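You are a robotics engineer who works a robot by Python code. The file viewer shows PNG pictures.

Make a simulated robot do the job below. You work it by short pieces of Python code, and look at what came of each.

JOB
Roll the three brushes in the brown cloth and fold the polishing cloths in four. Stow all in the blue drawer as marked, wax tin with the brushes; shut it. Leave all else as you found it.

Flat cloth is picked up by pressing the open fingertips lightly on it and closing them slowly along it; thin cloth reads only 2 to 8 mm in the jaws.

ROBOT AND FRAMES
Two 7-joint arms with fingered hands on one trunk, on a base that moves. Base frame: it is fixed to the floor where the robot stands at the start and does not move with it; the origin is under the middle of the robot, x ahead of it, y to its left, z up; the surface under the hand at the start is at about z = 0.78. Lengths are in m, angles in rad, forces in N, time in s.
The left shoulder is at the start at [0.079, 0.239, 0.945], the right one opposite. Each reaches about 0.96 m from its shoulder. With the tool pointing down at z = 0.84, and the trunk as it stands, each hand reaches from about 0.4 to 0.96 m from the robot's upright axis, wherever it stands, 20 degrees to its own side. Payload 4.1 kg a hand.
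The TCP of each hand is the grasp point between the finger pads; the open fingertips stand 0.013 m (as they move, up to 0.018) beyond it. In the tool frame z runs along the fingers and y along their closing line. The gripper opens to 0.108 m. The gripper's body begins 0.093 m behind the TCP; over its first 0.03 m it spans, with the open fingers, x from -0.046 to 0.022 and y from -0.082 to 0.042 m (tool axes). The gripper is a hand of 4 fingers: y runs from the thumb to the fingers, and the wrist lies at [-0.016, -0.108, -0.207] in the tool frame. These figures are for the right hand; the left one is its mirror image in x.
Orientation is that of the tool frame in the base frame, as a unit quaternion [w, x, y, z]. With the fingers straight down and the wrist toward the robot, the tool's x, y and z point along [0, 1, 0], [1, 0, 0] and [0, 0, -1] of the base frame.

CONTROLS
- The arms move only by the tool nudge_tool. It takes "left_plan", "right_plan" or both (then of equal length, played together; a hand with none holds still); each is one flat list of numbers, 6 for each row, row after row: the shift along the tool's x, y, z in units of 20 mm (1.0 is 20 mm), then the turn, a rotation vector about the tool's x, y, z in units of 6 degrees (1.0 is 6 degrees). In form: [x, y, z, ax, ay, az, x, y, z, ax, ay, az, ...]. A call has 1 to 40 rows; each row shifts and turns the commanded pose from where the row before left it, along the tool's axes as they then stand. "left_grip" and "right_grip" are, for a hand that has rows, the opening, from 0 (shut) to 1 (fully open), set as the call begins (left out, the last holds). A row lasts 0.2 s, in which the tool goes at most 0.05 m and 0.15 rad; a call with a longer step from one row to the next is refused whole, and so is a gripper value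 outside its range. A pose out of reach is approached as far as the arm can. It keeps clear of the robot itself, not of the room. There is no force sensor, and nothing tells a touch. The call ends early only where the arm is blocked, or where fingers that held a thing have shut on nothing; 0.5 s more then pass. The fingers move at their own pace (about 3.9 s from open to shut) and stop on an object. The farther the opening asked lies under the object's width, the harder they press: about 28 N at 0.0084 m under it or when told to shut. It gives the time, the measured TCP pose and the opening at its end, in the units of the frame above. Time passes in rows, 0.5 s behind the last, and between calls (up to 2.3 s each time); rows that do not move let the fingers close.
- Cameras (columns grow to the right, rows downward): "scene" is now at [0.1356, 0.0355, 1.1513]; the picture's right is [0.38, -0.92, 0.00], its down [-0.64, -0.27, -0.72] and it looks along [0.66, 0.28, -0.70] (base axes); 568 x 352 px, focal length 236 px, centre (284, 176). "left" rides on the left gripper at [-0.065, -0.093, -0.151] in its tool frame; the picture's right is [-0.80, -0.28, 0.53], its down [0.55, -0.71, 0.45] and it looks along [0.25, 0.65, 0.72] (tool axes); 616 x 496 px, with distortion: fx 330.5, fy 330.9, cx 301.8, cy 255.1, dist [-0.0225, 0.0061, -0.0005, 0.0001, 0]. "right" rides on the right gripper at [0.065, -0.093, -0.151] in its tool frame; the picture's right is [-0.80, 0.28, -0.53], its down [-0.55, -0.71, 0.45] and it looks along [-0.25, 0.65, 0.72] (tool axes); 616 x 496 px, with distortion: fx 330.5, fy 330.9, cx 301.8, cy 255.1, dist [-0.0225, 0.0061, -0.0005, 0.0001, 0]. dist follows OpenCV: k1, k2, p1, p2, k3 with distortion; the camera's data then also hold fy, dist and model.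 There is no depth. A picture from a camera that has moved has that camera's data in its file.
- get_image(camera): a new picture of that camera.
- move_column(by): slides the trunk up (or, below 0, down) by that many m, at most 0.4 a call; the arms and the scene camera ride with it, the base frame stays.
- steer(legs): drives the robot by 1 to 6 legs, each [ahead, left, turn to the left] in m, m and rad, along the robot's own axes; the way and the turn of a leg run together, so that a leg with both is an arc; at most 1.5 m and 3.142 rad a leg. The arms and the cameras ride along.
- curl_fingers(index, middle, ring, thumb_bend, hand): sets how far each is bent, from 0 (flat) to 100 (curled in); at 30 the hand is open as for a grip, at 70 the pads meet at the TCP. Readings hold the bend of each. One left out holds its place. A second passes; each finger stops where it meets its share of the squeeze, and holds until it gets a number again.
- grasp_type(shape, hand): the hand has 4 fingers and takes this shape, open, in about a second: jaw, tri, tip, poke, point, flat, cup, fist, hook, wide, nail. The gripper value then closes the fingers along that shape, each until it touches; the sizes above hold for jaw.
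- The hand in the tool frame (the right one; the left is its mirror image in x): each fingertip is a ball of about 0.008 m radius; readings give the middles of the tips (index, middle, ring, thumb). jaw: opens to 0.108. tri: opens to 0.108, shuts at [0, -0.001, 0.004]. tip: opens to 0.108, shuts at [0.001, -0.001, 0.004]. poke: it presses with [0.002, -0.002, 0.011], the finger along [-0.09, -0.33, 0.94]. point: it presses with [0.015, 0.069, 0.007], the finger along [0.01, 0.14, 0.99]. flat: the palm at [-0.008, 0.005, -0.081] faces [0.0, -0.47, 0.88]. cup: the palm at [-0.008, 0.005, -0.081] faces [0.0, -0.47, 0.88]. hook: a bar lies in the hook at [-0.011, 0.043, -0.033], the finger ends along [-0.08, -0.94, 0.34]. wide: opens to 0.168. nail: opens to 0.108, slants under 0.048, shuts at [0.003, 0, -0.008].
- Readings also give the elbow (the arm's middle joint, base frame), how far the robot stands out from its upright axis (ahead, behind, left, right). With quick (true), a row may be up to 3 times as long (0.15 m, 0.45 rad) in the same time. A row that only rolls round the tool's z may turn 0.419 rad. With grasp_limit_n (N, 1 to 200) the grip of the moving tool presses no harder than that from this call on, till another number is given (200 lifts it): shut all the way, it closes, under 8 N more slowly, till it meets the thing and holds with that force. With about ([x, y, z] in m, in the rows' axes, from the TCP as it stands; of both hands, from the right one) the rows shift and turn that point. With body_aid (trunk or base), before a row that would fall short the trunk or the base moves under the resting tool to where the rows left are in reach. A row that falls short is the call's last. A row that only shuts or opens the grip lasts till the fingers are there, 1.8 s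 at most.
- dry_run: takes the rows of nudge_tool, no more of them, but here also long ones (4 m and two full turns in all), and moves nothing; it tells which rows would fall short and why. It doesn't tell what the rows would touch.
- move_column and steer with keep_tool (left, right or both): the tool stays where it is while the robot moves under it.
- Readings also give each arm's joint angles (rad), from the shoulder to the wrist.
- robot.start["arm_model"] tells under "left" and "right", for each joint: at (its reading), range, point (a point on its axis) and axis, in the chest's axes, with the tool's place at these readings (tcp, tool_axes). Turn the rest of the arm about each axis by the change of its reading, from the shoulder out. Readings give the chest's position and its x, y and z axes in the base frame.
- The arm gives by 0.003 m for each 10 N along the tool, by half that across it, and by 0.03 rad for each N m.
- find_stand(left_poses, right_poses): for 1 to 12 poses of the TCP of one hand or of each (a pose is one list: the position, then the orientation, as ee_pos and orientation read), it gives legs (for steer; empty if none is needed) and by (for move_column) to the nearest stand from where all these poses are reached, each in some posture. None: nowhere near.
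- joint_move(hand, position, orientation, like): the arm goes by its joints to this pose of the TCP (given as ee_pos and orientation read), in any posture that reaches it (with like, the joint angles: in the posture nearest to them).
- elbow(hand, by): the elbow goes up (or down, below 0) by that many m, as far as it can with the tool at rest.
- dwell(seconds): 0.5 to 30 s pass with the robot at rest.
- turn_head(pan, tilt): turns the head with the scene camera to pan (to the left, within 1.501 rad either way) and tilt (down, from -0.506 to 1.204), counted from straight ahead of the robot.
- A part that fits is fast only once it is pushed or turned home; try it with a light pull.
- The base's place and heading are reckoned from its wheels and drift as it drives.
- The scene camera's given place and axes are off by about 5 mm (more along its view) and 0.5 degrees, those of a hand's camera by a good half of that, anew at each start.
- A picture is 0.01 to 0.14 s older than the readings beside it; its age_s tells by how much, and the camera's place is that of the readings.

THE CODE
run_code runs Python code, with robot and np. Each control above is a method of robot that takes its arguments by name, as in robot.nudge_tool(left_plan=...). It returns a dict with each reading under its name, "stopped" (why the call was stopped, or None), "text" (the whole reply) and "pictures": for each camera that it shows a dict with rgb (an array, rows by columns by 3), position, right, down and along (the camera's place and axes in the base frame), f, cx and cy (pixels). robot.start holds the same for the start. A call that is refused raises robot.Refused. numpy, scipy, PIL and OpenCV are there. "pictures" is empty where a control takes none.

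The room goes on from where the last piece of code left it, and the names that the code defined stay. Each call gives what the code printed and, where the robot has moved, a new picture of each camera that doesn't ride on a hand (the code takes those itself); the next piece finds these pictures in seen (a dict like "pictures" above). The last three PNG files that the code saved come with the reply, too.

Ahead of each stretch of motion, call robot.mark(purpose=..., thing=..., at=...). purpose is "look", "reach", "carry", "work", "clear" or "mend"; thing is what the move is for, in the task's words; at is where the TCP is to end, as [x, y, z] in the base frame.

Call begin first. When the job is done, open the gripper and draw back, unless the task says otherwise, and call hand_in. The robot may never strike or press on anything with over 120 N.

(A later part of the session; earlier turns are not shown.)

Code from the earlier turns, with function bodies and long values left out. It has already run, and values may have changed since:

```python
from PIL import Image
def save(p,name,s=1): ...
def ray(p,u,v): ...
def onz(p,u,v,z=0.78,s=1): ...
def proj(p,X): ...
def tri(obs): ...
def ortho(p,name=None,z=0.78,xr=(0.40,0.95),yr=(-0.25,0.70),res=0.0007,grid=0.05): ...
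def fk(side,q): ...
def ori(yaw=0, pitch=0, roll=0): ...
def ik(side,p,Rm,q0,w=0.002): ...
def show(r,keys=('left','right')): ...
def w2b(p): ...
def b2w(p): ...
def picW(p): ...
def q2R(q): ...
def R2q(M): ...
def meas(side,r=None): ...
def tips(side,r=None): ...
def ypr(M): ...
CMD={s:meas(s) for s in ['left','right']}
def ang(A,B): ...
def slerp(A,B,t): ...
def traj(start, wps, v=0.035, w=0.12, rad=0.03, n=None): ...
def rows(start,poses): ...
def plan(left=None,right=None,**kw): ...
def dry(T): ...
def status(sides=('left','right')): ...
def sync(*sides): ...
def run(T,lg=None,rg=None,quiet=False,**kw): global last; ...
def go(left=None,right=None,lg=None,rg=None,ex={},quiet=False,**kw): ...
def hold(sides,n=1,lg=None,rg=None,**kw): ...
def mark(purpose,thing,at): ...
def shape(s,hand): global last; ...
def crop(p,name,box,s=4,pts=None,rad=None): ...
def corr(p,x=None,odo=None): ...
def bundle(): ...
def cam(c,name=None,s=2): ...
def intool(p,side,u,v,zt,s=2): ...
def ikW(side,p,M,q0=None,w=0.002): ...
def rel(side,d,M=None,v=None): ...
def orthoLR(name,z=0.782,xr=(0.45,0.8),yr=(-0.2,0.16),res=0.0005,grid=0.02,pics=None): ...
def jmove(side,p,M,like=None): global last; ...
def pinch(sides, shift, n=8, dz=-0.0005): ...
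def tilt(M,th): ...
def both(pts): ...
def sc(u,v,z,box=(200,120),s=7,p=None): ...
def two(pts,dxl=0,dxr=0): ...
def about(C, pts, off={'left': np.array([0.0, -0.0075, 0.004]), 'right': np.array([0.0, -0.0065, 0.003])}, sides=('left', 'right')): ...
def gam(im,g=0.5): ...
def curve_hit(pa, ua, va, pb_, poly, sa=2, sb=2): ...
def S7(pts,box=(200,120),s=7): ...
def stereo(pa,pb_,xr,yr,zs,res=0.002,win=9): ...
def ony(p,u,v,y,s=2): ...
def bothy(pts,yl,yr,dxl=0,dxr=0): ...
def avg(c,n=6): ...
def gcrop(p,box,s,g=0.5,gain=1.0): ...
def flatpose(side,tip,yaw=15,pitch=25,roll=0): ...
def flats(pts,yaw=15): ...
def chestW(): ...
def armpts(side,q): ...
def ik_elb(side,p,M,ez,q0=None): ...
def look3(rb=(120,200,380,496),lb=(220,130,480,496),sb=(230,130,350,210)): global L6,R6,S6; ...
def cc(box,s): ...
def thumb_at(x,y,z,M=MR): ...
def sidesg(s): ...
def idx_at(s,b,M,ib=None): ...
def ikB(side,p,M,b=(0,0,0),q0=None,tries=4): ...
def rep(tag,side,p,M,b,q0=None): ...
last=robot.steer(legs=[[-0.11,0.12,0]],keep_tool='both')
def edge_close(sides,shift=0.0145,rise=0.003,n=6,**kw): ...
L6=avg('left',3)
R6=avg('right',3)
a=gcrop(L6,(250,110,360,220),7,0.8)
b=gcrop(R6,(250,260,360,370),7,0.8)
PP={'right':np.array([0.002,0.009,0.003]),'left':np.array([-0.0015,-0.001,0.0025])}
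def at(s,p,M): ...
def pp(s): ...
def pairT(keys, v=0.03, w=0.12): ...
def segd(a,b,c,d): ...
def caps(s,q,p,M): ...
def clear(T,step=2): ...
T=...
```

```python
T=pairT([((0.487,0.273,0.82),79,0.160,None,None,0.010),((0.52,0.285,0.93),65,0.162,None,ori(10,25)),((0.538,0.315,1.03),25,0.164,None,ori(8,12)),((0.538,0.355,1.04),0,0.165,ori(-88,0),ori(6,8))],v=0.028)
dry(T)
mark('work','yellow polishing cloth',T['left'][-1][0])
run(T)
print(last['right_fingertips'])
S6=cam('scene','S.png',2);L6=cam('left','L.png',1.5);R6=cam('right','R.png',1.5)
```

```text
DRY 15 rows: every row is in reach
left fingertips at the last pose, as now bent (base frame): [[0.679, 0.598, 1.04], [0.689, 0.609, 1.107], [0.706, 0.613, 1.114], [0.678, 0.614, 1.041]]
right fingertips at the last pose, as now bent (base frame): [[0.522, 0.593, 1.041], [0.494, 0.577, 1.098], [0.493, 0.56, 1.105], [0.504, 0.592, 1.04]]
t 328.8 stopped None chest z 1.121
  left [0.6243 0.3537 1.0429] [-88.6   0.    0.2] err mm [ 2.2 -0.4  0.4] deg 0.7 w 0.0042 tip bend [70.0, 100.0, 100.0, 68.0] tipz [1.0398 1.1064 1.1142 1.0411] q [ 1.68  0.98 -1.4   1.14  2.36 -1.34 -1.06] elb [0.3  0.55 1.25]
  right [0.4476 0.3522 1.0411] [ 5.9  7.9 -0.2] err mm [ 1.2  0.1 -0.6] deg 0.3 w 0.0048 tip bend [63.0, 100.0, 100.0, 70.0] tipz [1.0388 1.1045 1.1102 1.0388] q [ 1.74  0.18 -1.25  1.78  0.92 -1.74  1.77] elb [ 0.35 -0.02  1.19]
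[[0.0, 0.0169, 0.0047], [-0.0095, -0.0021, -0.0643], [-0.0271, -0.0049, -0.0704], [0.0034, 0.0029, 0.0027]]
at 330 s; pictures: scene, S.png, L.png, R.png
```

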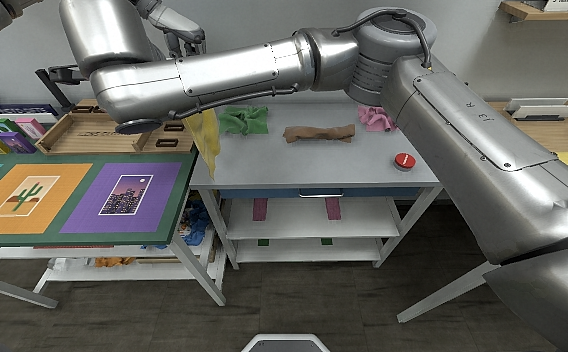

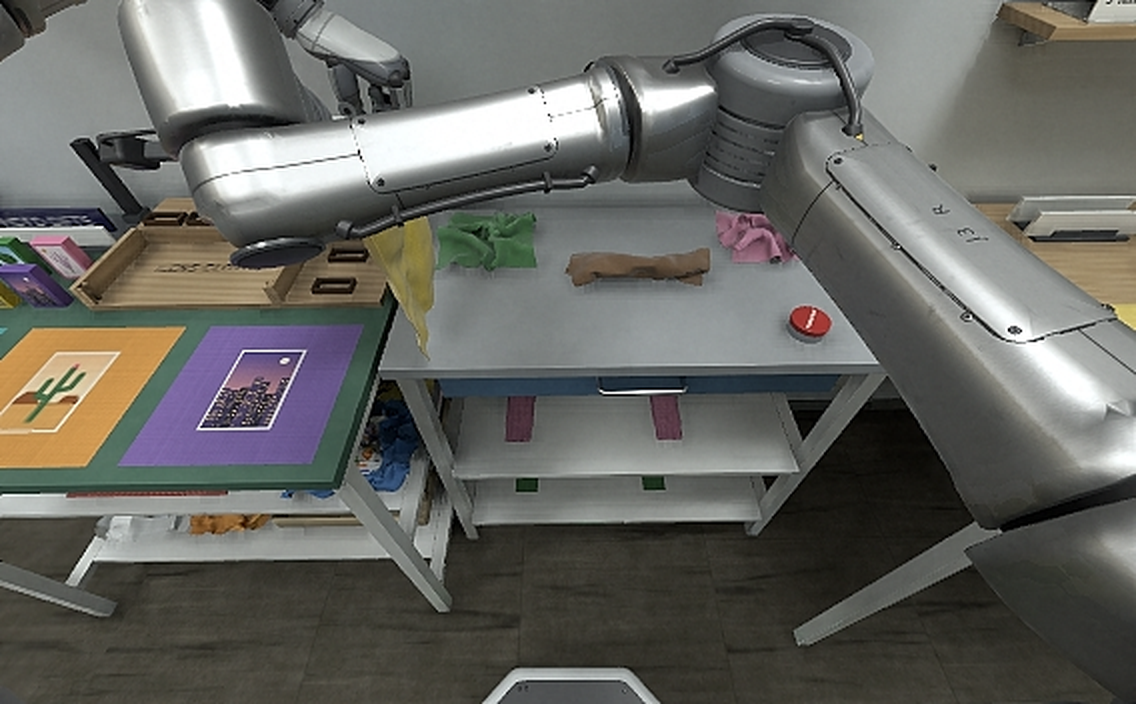

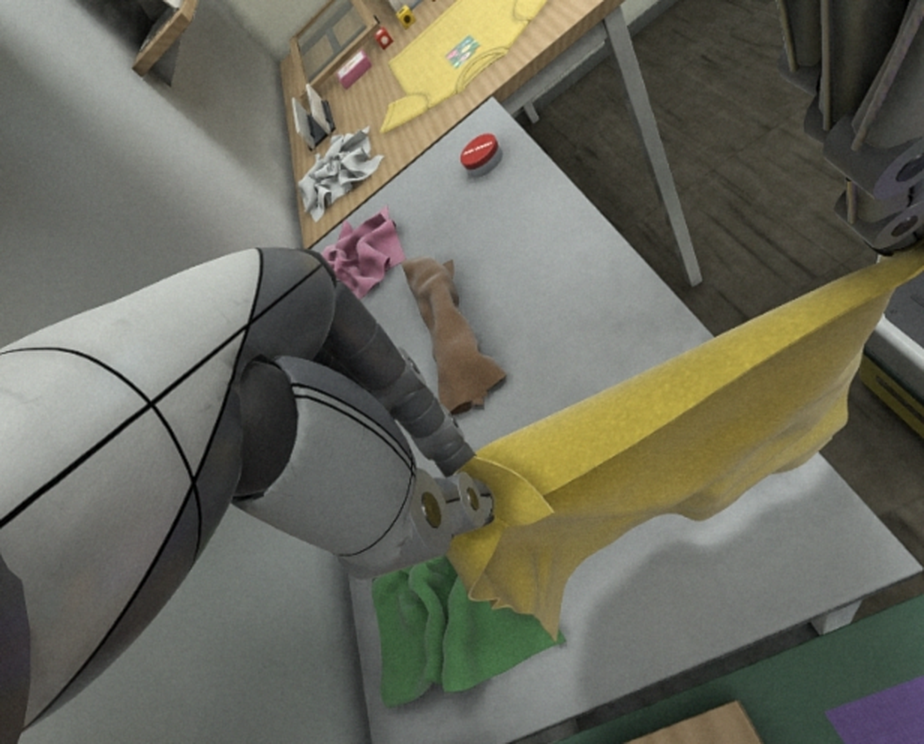

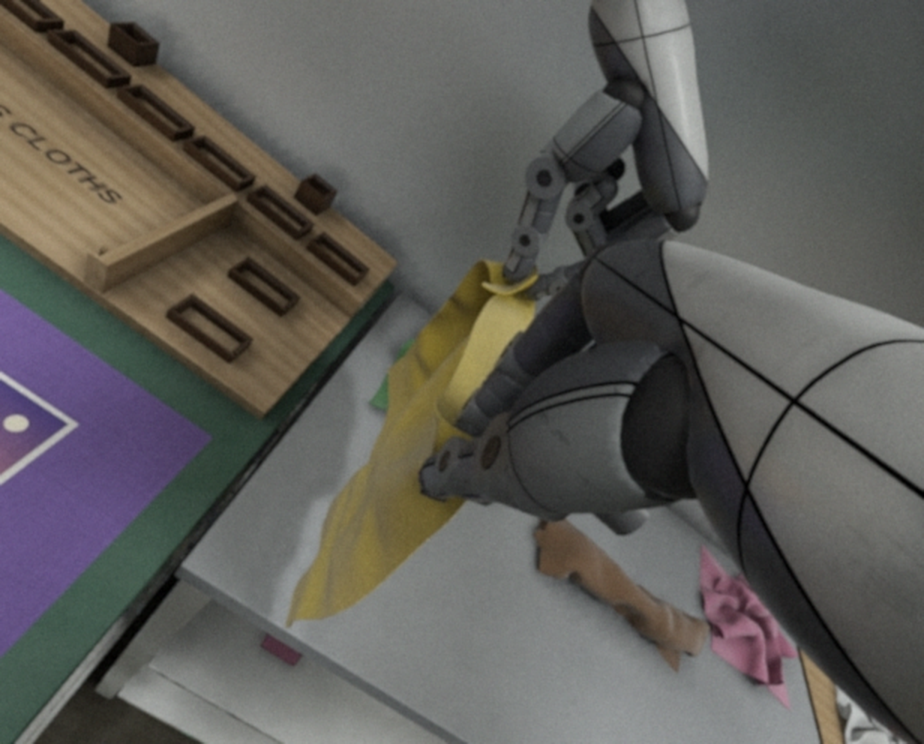

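```python
L6=avg('left',4);R6=avg('right',4);S6=avg('scene',4)
print('near bottom',tri([(S6,427,360,2),(R6,291,625,1.5)]))
X=tri([(S6,427,360,2),(R6,291,625,1.5)]);X=X[0] if isinstance(X,tuple) else X
print(proj(L6,X)*1.5)
for z in (0.79,0.80,0.81,0.82):
    P=onz(L6,555,640,z,1.5);print('far bottom',z,P.round(3),(proj(R6,P)*1.5).round(),(proj(S6,P)*2).round())
Image.fromarray(gcrop(L6,(280,150,616,450),3,0.8)).save('a.png')
Image.fromarray(gcrop(R6,(170,150,400,430),3.5,0.8)).save('b.png')
```

```text
near bottom (array([0.4616, 0.3306, 0.8074]), [0.0004, 0.0004])
[835.97887889 435.88437959]
far bottom 0.79 [0.703 0.366 0.79 ] [377. 396.] [434. 264.]
far bottom 0.8 [0.699 0.368 0.8  ] [378. 392.] [432. 261.]
far bottom 0.81 [0.696 0.37  0.81 ] [380. 388.] [429. 257.]
far bottom 0.82 [0.692 0.372 0.82 ] [382. 384.] [426. 254.]
at 332 s; pictures: a.png, b.png
```

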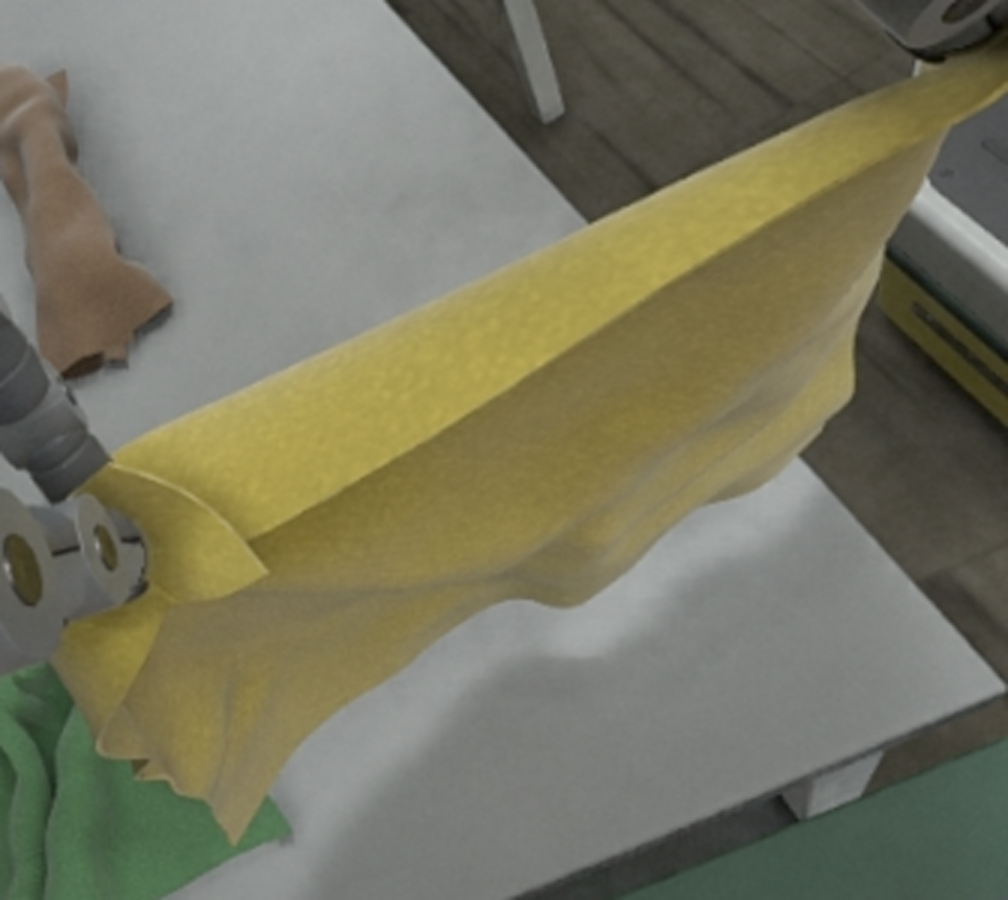

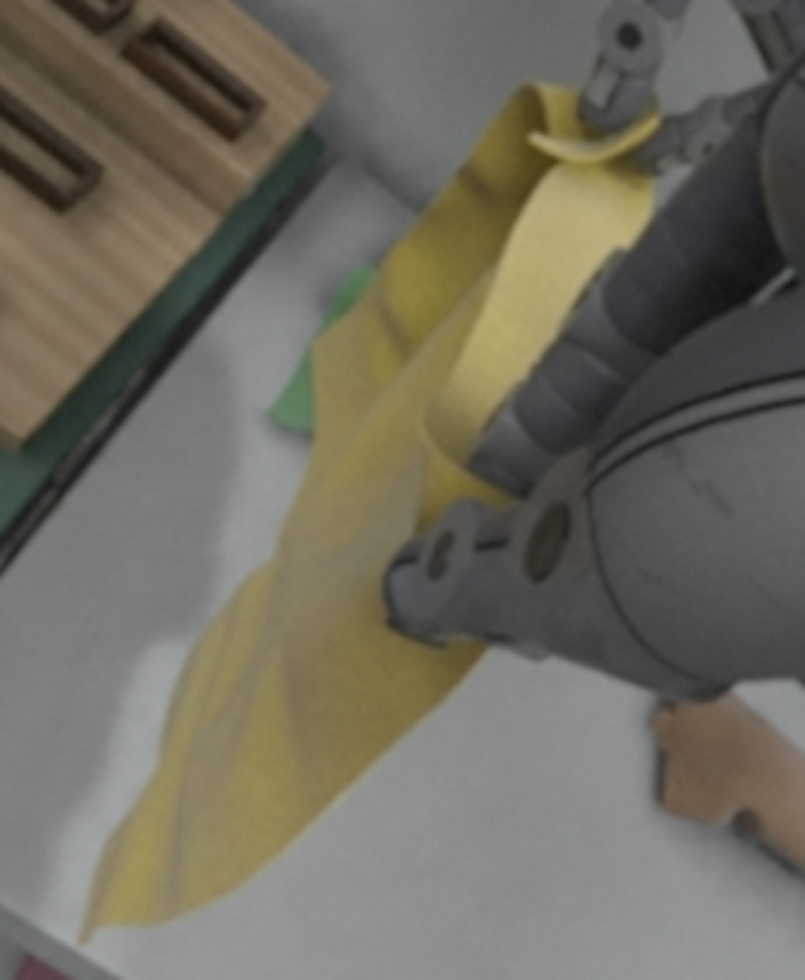

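```python
T=pairT([((0.522,0.355,1.022),0,0.165,None,None,0.015),((0.517,0.325,1.007),0,0.165,None,None,0.015),((0.517,0.275,0.985),0,0.165,None,ori(4,10),0.018)])
mark('work','yellow polishing cloth',T['left'][-1][0])
run(T)
S6=cam('scene','S.png',2);L6=cam('left','L.png',1.5);R6=cam('right','R.png',1.5)
```

```text
t 334.4 stopped None chest z 1.1221
  left [0.6034 0.2717 0.9874] [-88.6   0.    0.2] err mm [ 2.4 -2.3 -0.1] deg 0.7 w 0.0042 tip bend [70.0, 100.0, 100.0, 68.0] tipz [0.9843 1.0509 1.0587 0.9856] q [ 1.65  0.94 -1.45  1.36  2.31 -1.1  -0.92] elb [0.31 0.54 1.23]
  right [0.4261 0.2709 0.9865] [3.7 9.9 0.1] err mm [ 0.9 -1.4  0.1] deg 0.3 w 0.0048 tip bend [63.0, 100.0, 100.0, 70.0] tipz [0.9848 1.0489 1.055  0.9843] q [ 1.7   0.37 -1.43  2.1   0.87 -1.72  2.01] elb [ 0.36 -0.09  1.2 ]
at 335 s; pictures: scene, S.png, L.png, R.png
```

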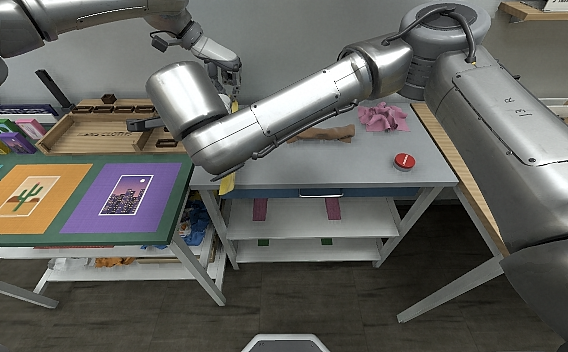

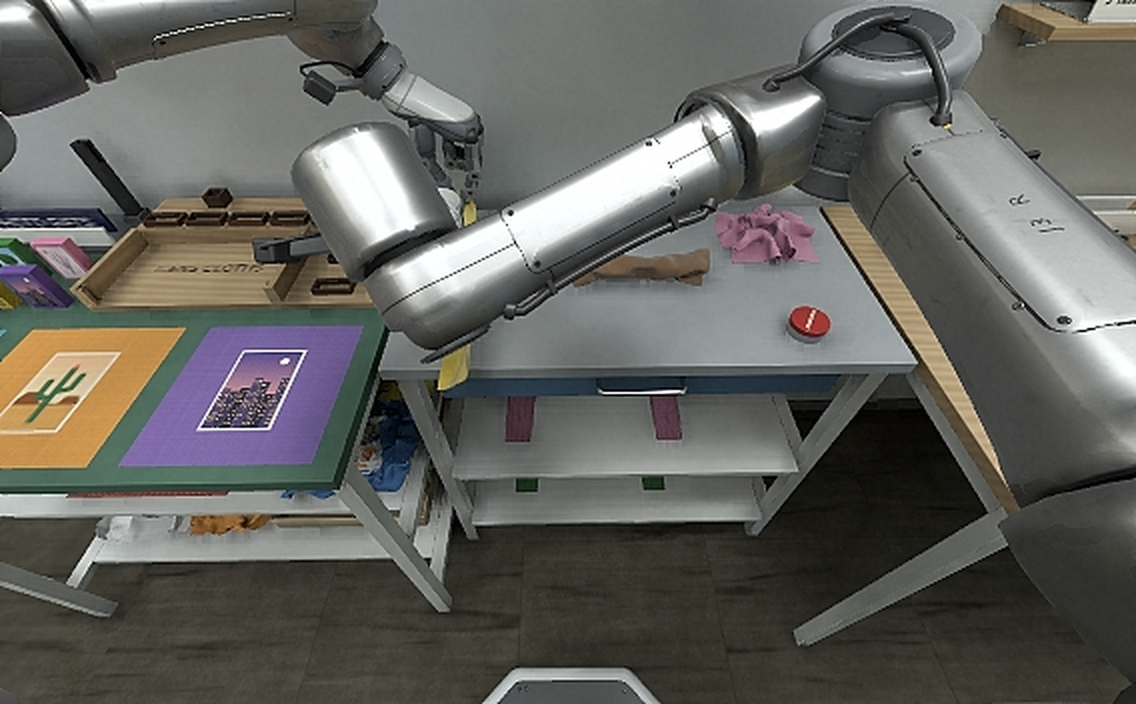

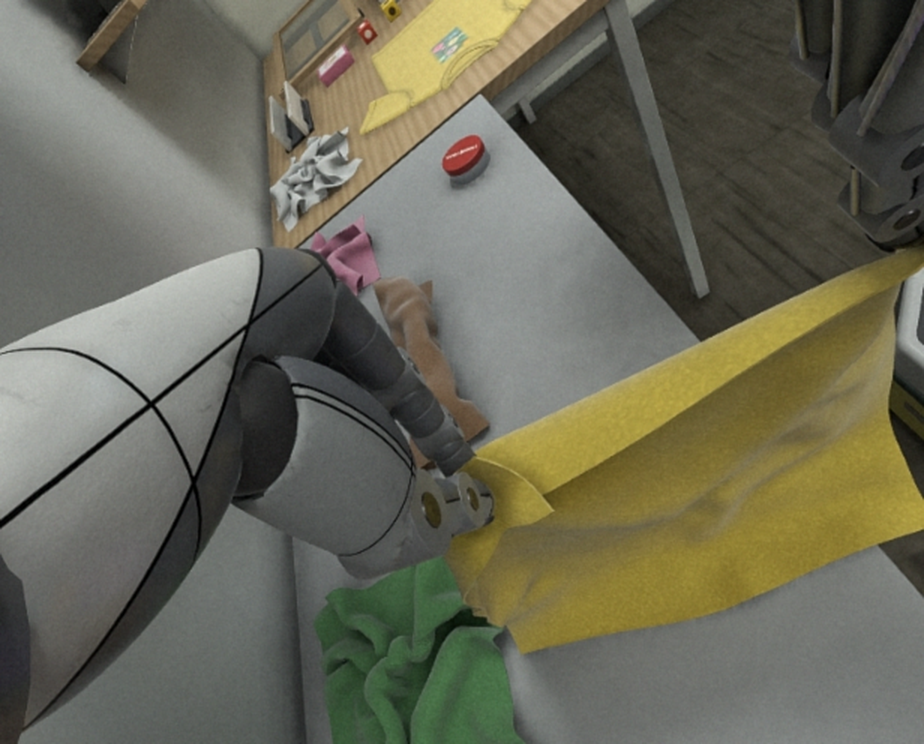

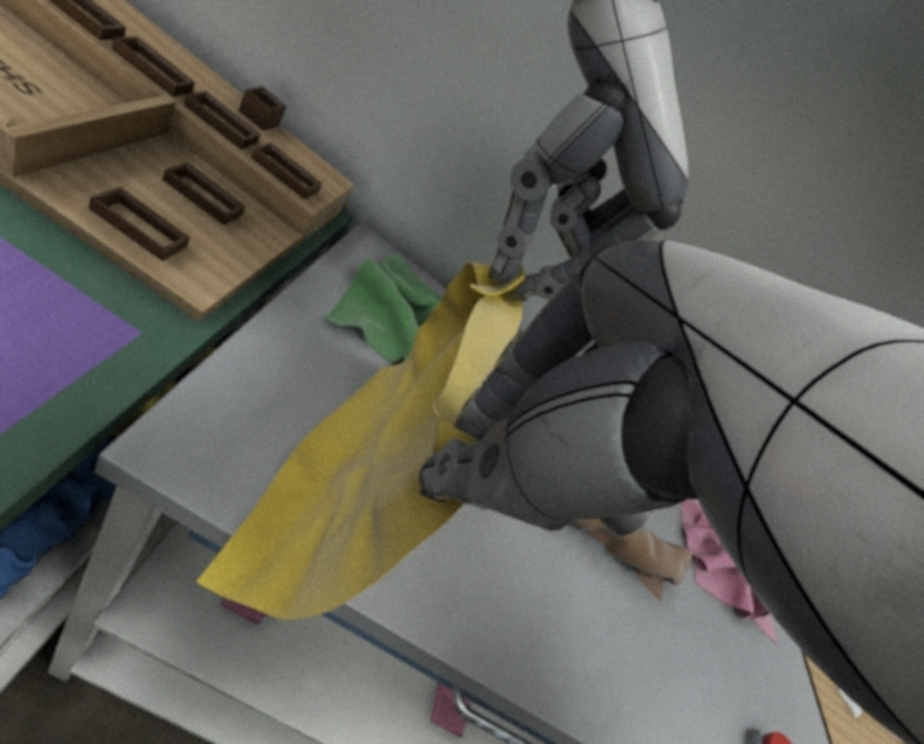

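```python
print('far',onz(L6,524,652,0.783,1.5).round(3),'mid',onz(L6,720,610,0.783,1.5).round(3),onz(L6,880,545,0.783,1.5).round(3),'near',tri([(R6,198,582,1.5),(S6,439,390,2)]))
T=pairT([((0.517,0.225,0.94),0,0.165,None,None,0.02),((0.517,0.168,0.885),0,0.165,None,ori(0,14),0.02)])
dry(T)
mark('work','yellow polishing cloth',T['left'][-1][0])
run(T)
S6=cam('scene','S.png',2);L6=cam('left','L.png',1.5);R6=cam('right','R.png',1.5)
```

```text
far [0.689 0.292 0.783] mid [0.561 0.316 0.783] [0.47  0.319 0.783] near (array([0.4369, 0.3181, 0.7676]), [0.0007, 0.0007])
DRY 8 rows: every row is in reach
left fingertips at the last pose, as now bent (base frame): [[0.673, 0.41, 0.885], [0.682, 0.421, 0.952], [0.7, 0.425, 0.959], [0.672, 0.426, 0.886]]
right fingertips at the last pose, as now bent (base frame): [[0.514, 0.404, 0.887], [0.479, 0.392, 0.947], [0.478, 0.374, 0.954], [0.5, 0.406, 0.885]]
t 337.6 stopped None chest z 1.1249
  left [0.6029 0.166  0.8877] [-88.2  -0.    0. ] err mm [ 1.8 -1.   0.2] deg 0.2 w 0.0042 tip bend [70.0, 100.0, 100.0, 68.0] tipz [0.8846 0.9512 0.9589 0.8859] q [ 1.57  0.72 -1.52  1.36  2.19 -0.88 -0.81] elb [0.35 0.48 1.18]
  right [0.4252 0.1663 0.8867] [-0.3 13.9  0. ] err mm [0.1 0.3 1. ] deg 0.3 w 0.0048 tip bend [63.0, 100.0, 100.0, 70.0] tipz [0.8862 0.948  0.9559 0.8848] q [ 1.5   0.52 -1.68  2.29  0.53 -1.76  2.15] elb [ 0.36 -0.17  1.13]
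at 338 s; pictures: scene, S.png, L.png, R.png
```

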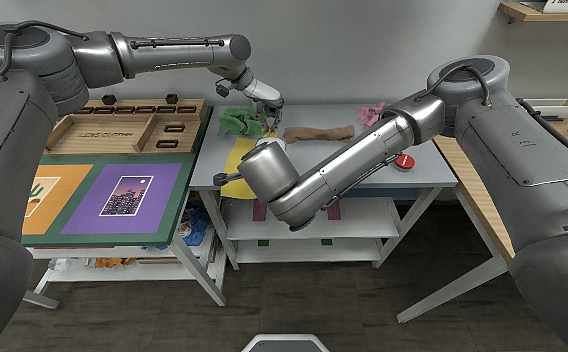

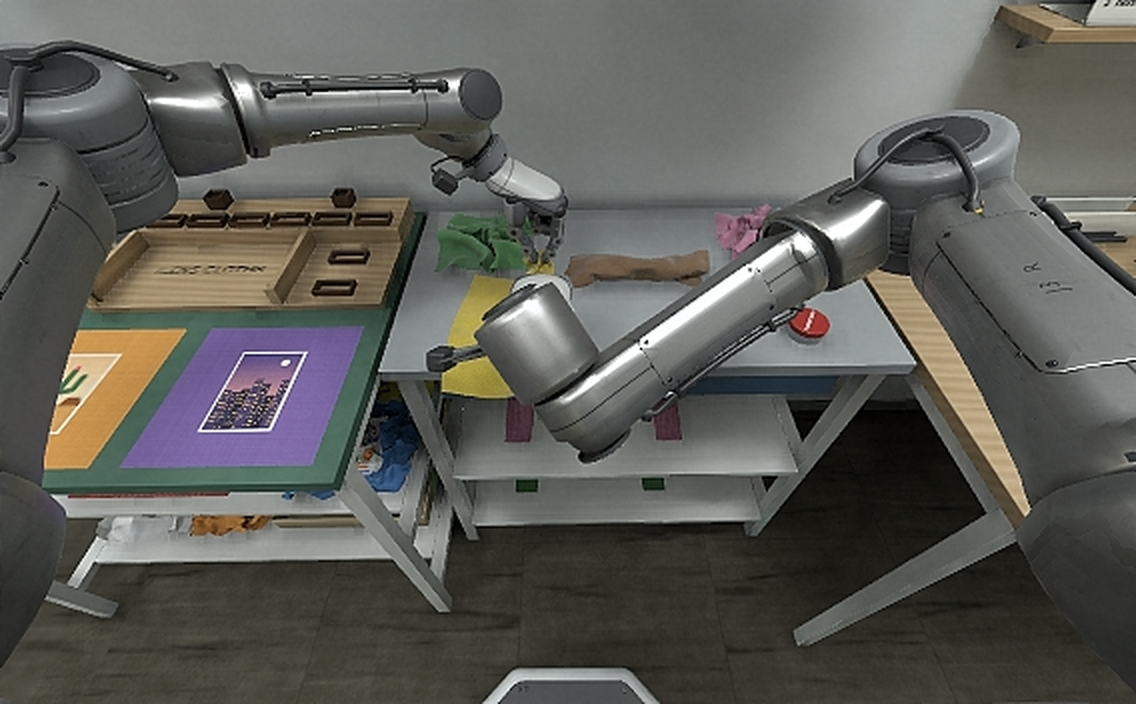

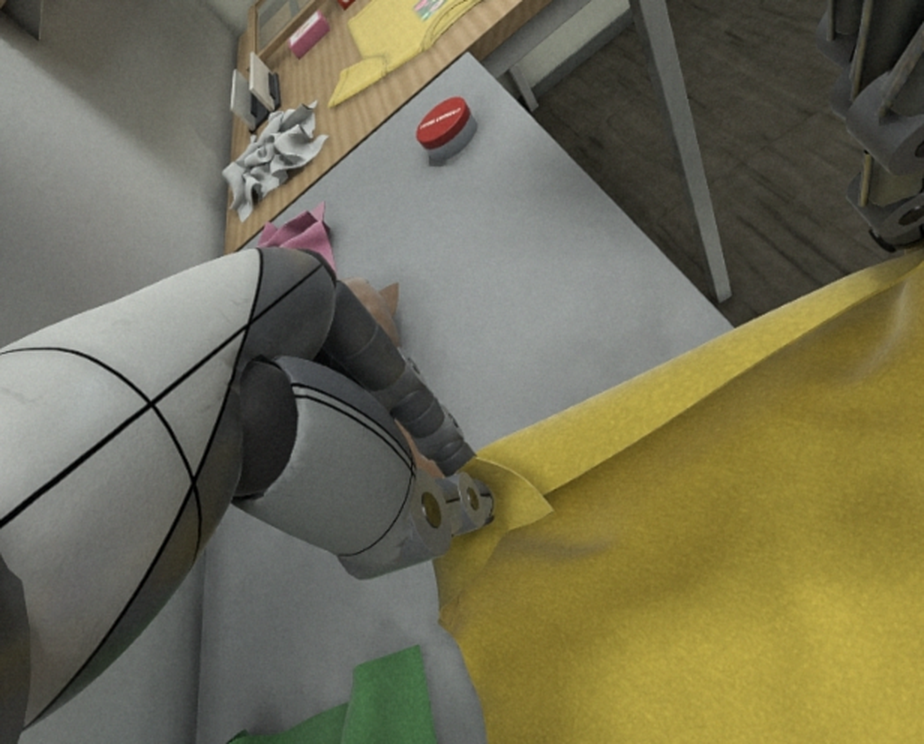

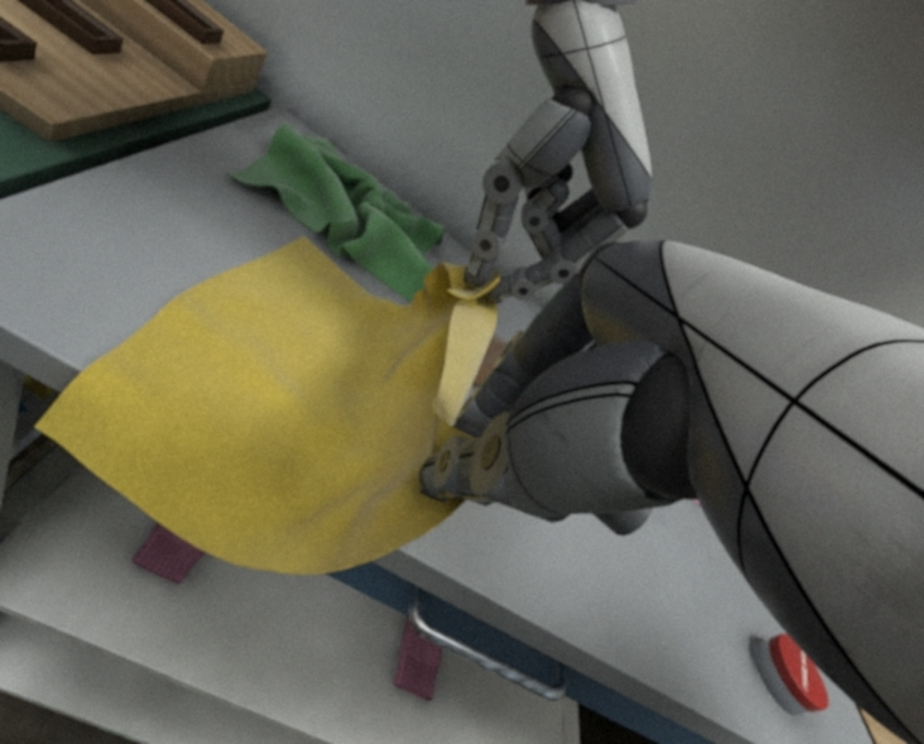

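```python
L6=avg('left',4);R6=avg('right',4);S6=avg('scene',4)
print('far',tri([(R6,303,237,1.5),(S6,473,277,2)]),onz(R6,303,237,0.783,1.5).round(3))
print('near',tri([(R6,36,427,1.5),(S6,441,390,2)]))
for u,v in [(240,268),(180,293),(130,338),(80,372),(340,272),(385,300)]: print((u,v),onz(R6,u,v,0.783,1.5).round(3))
for u,v in [(440,622),(470,670),(484,740)]: print('L',(u,v),onz(L6,u,v,0.783,1.5).round(3))
ims=[ortho(p,None,z=0.783,xr=(0.40,0.76),yr=(0.08,0.40),res=0.0006,grid=0.02) for p in (L6,R6,S6)]
Image.fromarray(np.hstack(ims)).save('o.png')
```

```text
far (array([0.6658, 0.2903, 0.794 ]), [0.0012, 0.0012]) [0.684 0.292 0.783]
near (array([0.4376, 0.3133, 0.77  ]), [0.0012, 0.0012])
(240, 268) [0.6   0.305 0.783]
(180, 293) [0.546 0.316 0.783]
(130, 338) [0.496 0.313 0.783]
(80, 372) [0.464 0.314 0.783]
(340, 272) [0.672 0.252 0.783]
(385, 300) [0.677 0.208 0.783]
L (440, 622) [0.687 0.176 0.783]
L (470, 670) [0.677 0.204 0.783]
L (484, 740) [0.679 0.234 0.783]
at 338 s; pictures: o.png
```

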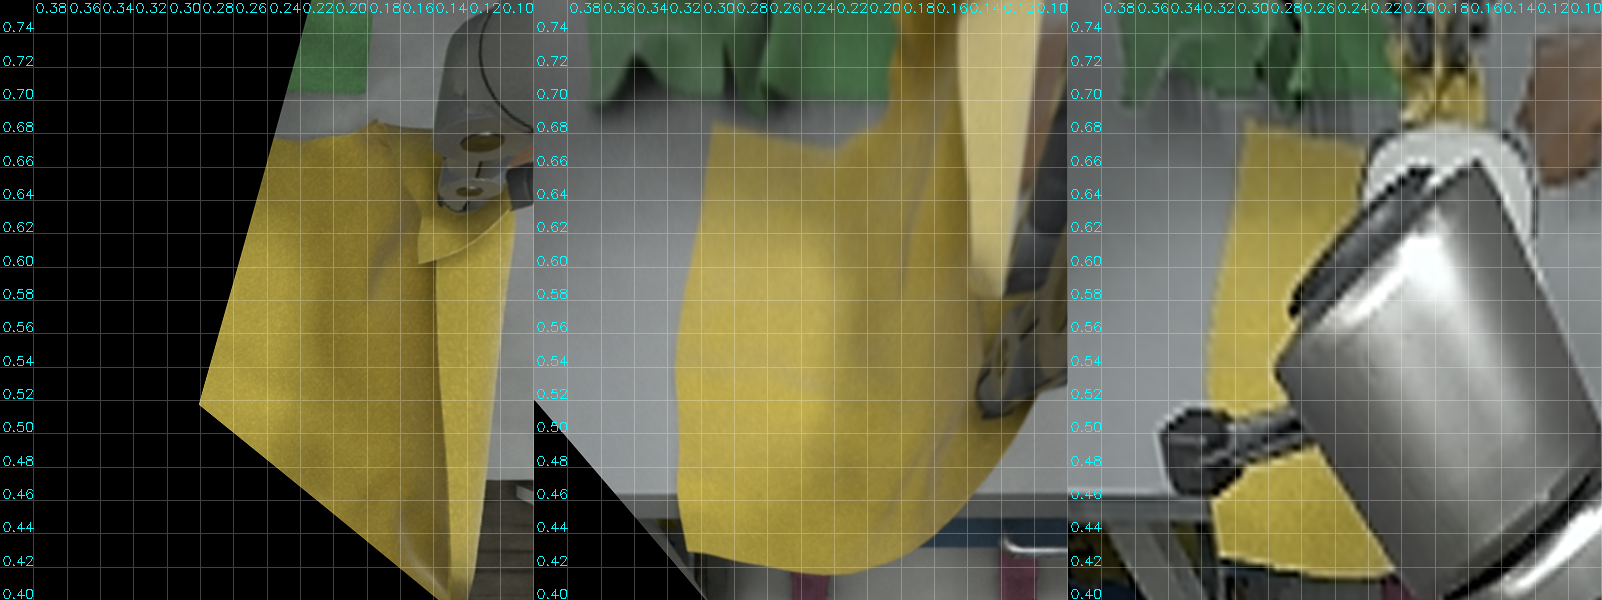

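```python
T=pairT([((0.522,0.215,0.873),-1.5,0.165,None,ori(-6,17),0.018),((0.530,0.260,0.836),-3.5,0.165,None,ori(-14,20),0.016),((0.535,0.284,0.803),-5,0.165,ori(-92,0),ori(-18,22),0.012)])
dry(T)
mark('work','yellow polishing cloth',T['left'][-1][0])
run(T)
L6=avg('left',4);R6=avg('right',4);S6=avg('scene',4)
save(dict(R6,rgb=R6['rgb'].astype(np.uint8)),'R.png',1.5);save(dict(L6,rgb=L6['rgb'].astype(np.uint8)),'L.png',1.5)
ims=[ortho(p,None,z=0.785,xr=(0.40,0.76),yr=(0.08,0.40),res=0.0006,grid=0.02) for p in (L6,R6,S6)]
Image.fromarray(np.hstack(ims)).save('o.png')
```

```text
DRY 11 rows: every row is in reach
left fingertips at the last pose, as now bent (base frame): [[0.682, 0.52, 0.803], [0.692, 0.531, 0.87], [0.71, 0.533, 0.877], [0.682, 0.536, 0.804]]
right fingertips at the last pose, as now bent (base frame): [[0.522, 0.525, 0.805], [0.477, 0.527, 0.861], [0.469, 0.51, 0.868], [0.509, 0.531, 0.801]]
t 341.0 stopped None chest z 1.1216
  left [0.6213 0.2749 0.8057] [-92.4  -0.   -0.1] err mm [ 2.6 -0.8  0.2] deg 0.4 w 0.0042 tip bend [70.0, 100.0, 100.0, 68.0] tipz [0.8026 0.8692 0.8768 0.8039] q [ 1.39  0.75 -1.45  1.15  2.25 -1.03 -1.18] elb [0.34 0.51 1.12]
  right [0.4436 0.292  0.8025] [-18.6  22.1   0.1] err mm [ 0.4 -0.2  0.1] deg 0.5 w 0.0045 tip bend [63.0, 100.0, 100.0, 70.0] tipz [0.8045 0.8606 0.868  0.8011] q [ 1.54 -0.   -1.81  1.7   0.69 -1.89  2.46] elb [0.34 0.02 1.08]
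at 341 s; pictures: scene, R.png, L.png, o.png
```

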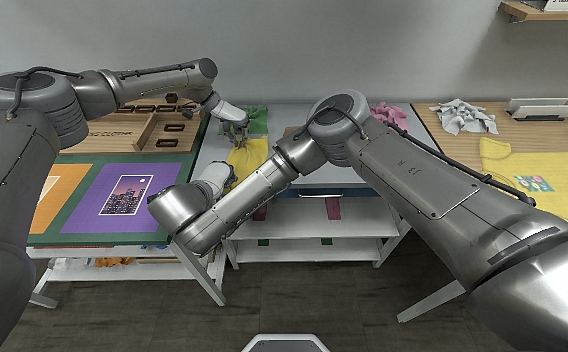

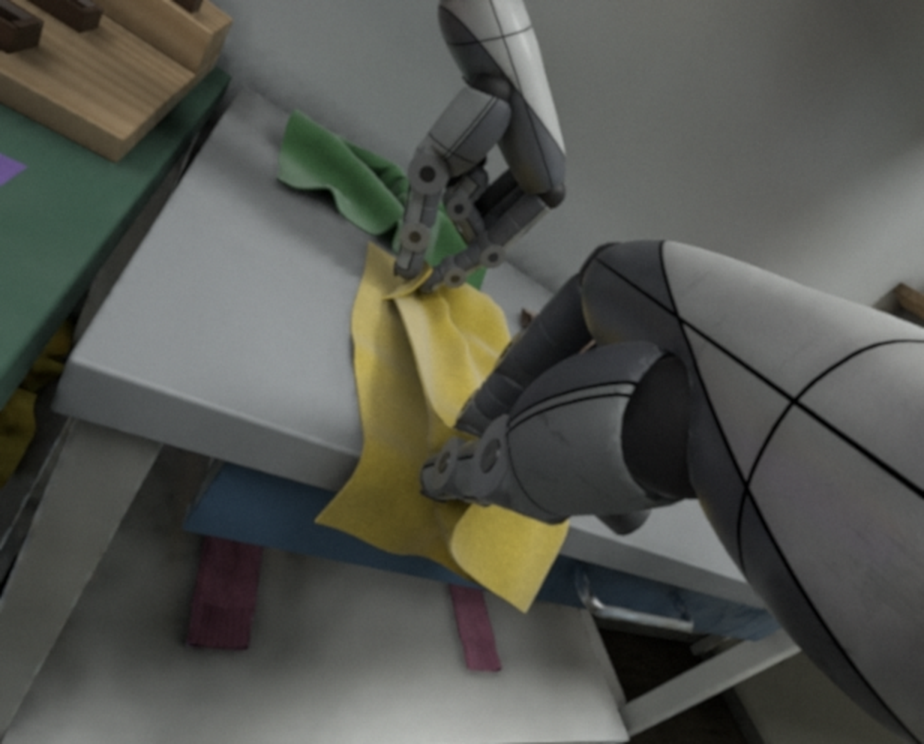

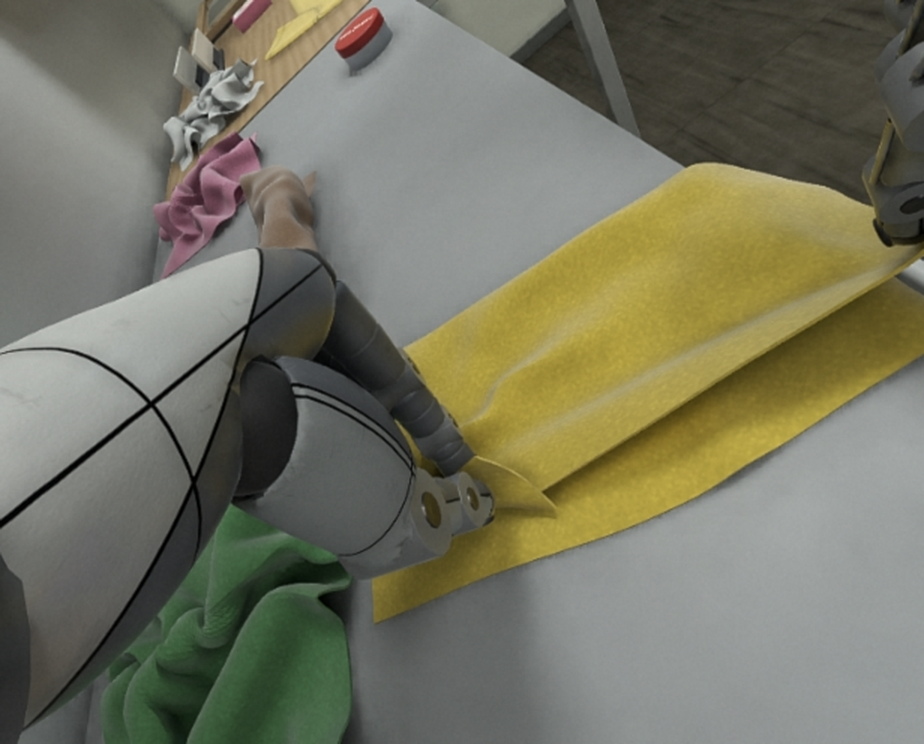

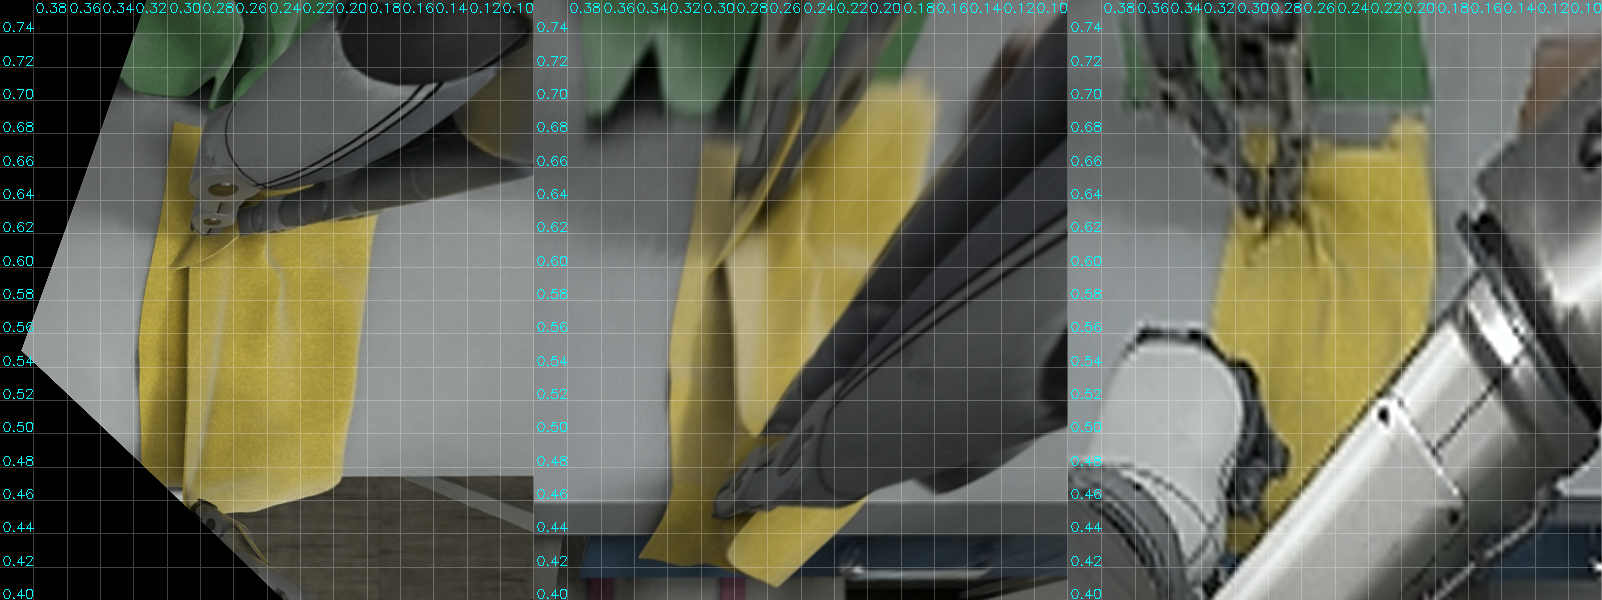

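```python
Ml=ori(-106,0);Mr=ori(-18,22)
T=plan(left=[(at('left',(0.620,0.286,0.797),Ml),Ml,0.006)],right=[(at('right',(0.454,0.302,0.800),Mr),Mr,0.006)],w=0.09)
dry(T)
mark('work','yellow polishing cloth',T['left'][-1][0])
run(T)
mark('clear','yellow polishing cloth',CMD['left'][0]+[0,0,0.05])
T=plan(left=[rel('left',(0.002,0,0.008))],right=[rel('right',(-0.006,0,0.004))],n=7)
run(T,lg=0.35,rg=0.42)
L6=cam('left','L.png',1.5);R6=cam('right','R.png',1.5)
```

```text
DRY 3 rows: every row is in reach
left fingertips at the last pose, as now bent (base frame): [[0.682, 0.53, 0.797], [0.694, 0.537, 0.864], [0.712, 0.536, 0.871], [0.686, 0.545, 0.798]]
right fingertips at the last pose, as now bent (base frame): [[0.522, 0.536, 0.802], [0.477, 0.538, 0.858], [0.469, 0.521, 0.865], [0.51, 0.542, 0.798]]
t 342.1 stopped None chest z 1.1221
  left [0.6239 0.2833 0.7995] [-1.065e+02  0.000e+00 -1.000e-01] err mm [ 2.7 -1.4  0. ] deg 0.5 w 0.0042 tip bend [70.0, 100.0, 100.0, 68.0] tipz [0.7964 0.863  0.8706 0.7977] q [ 1.37  0.65 -1.37  0.92  2.25 -1.28 -1.47] elb [0.35 0.47 1.1 ]
  right [0.4451 0.3025 0.7992] [-18.6  22.1   0.1] err mm [ 0.7 -0.5 -0.2] deg 0.5 w 0.0045 tip bend [63.0, 100.0, 100.0, 70.0] tipz [0.8012 0.8573 0.8647 0.7978] q [ 1.55 -0.03 -1.82  1.66  0.7  -1.87  2.45] elb [0.33 0.03 1.08]
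t 344.7 stopped None chest z 1.1221
  left [0.6252 0.2835 0.8072] [-1.064e+02 -1.000e-01 -1.000e-01] err mm [ 2.  -1.1 -0.3] deg 0.4 w 0.04 tip bend [55.0, 93.0, 95.0, 56.0] tipz [0.8034 0.858  0.8667 0.8043] q [ 1.38  0.65 -1.37  0.93  2.25 -1.29 -1.46] elb [0.35 0.47 1.11]
  right [0.4392 0.3024 0.8034] [-18.6  22.1   0.1] err mm [ 0.8 -0.6 -0. ] deg 0.5 w 0.0451 tip bend [53.0, 93.0, 95.0, 54.0] tipz [0.8103 0.8488 0.8551 0.7892] q [ 1.55 -0.03 -1.81  1.68  0.71 -1.89  2.46] elb [0.34 0.03 1.08]
at 345 s; pictures: scene, L.png, R.png
```

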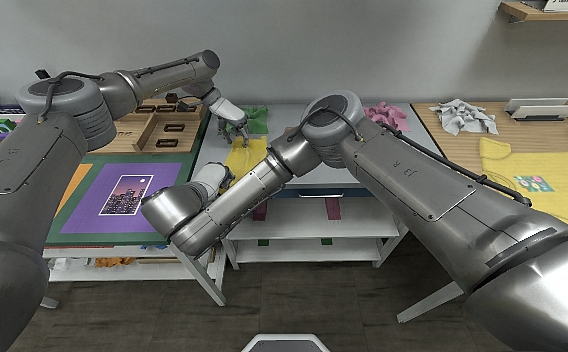

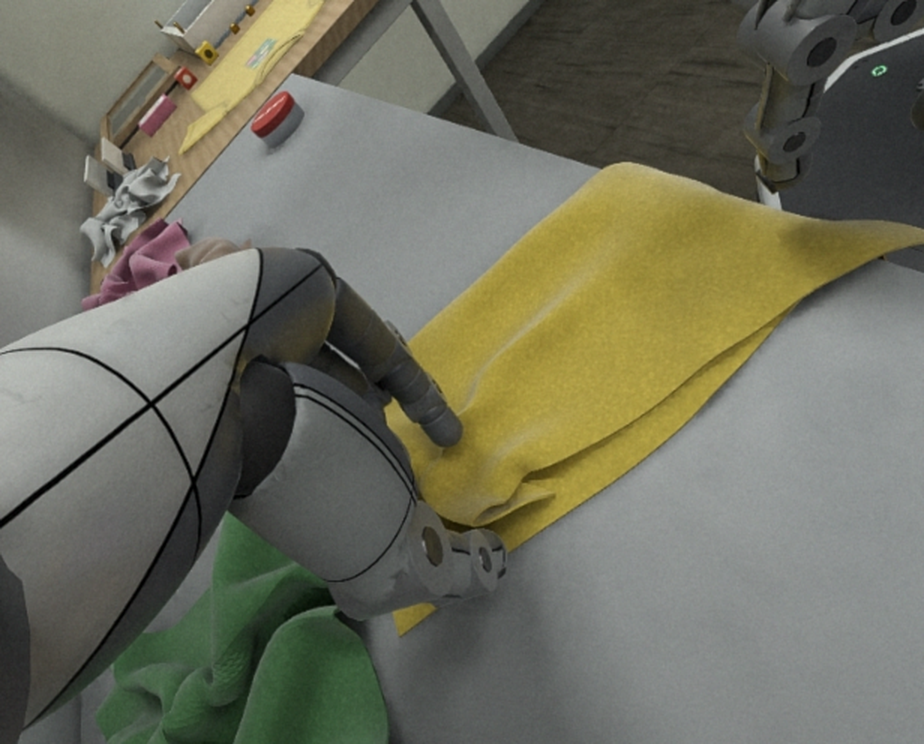

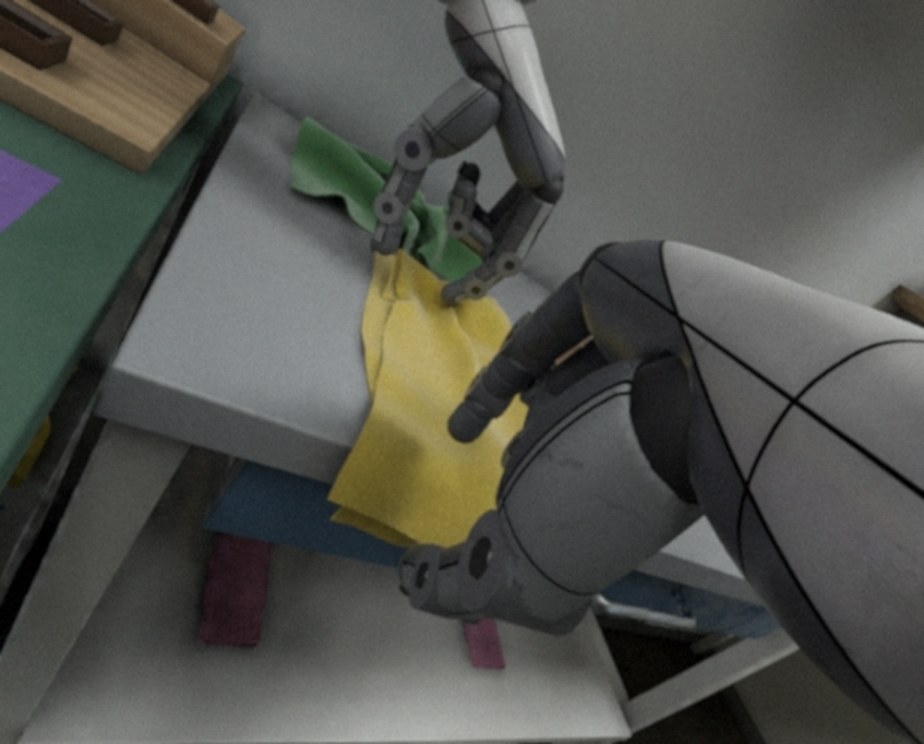

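```python
mark('reach','yellow polishing cloth',(0.405,0.255,0.815))
T=plan(left=[rel('left',(0,0,0.025)),((0.615,0.275,0.87),ori(-88,0))],right=[rel('right',(-0.015,-0.005,0.012)),((0.405,0.255,0.815),ori(8,35))])
dry(T)
run(T,lg=0.25)
L6=avg('left',4);R6=avg('right',4);S6=avg('scene',4)
save(dict(R6,rgb=R6['rgb'].astype(np.uint8)),'R.png',1.5);save(dict(L6,rgb=L6['rgb'].astype(np.uint8)),'L.png',1.5)
ims=[ortho(p,None,z=0.786,xr=(0.40,0.76),yr=(0.08,0.40),res=0.0006,grid=0.02) for p in (L6,R6,S6)]
Image.fromarray(np.hstack(ims)).save('o.png')
```

```text
DRY 5 rows: every row is in reach
left fingertips at the last pose, as now bent (base frame): [[0.683, 0.499, 0.866], [0.688, 0.531, 0.921], [0.706, 0.536, 0.93], [0.679, 0.553, 0.867]]
right fingertips at the last pose, as now bent (base frame): [[0.496, 0.495, 0.829], [0.44, 0.473, 0.854], [0.436, 0.454, 0.859], [0.447, 0.481, 0.795]]
t 346.3 stopped None chest z 1.1211
  left [0.6173 0.2743 0.8702] [-88.2  -0.    0. ] err mm [ 2.3 -0.7  0.2] deg 0.2 w 0.0256 tip bend [60.0, 93.0, 95.0, 61.0] tipz [0.8663 0.9215 0.9297 0.866 ] q [ 1.48  0.84 -1.47  1.29  2.25 -1.   -1.02] elb [0.33 0.53 1.17]
  right [0.4051 0.2542 0.8144] [ 7.7 35.  -0.1] err mm [ 0.1 -0.8 -0.6] deg 0.4 w 0.0451 tip bend [53.0, 93.0, 95.0, 54.0] tipz [0.8277 0.8534 0.8582 0.7945] q [ 1.61  0.13 -2.12  2.06  0.23 -1.85  2.51] elb [ 0.36 -0.02  1.12]
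at 346 s; pictures: scene, R.png, L.png, o.png
```

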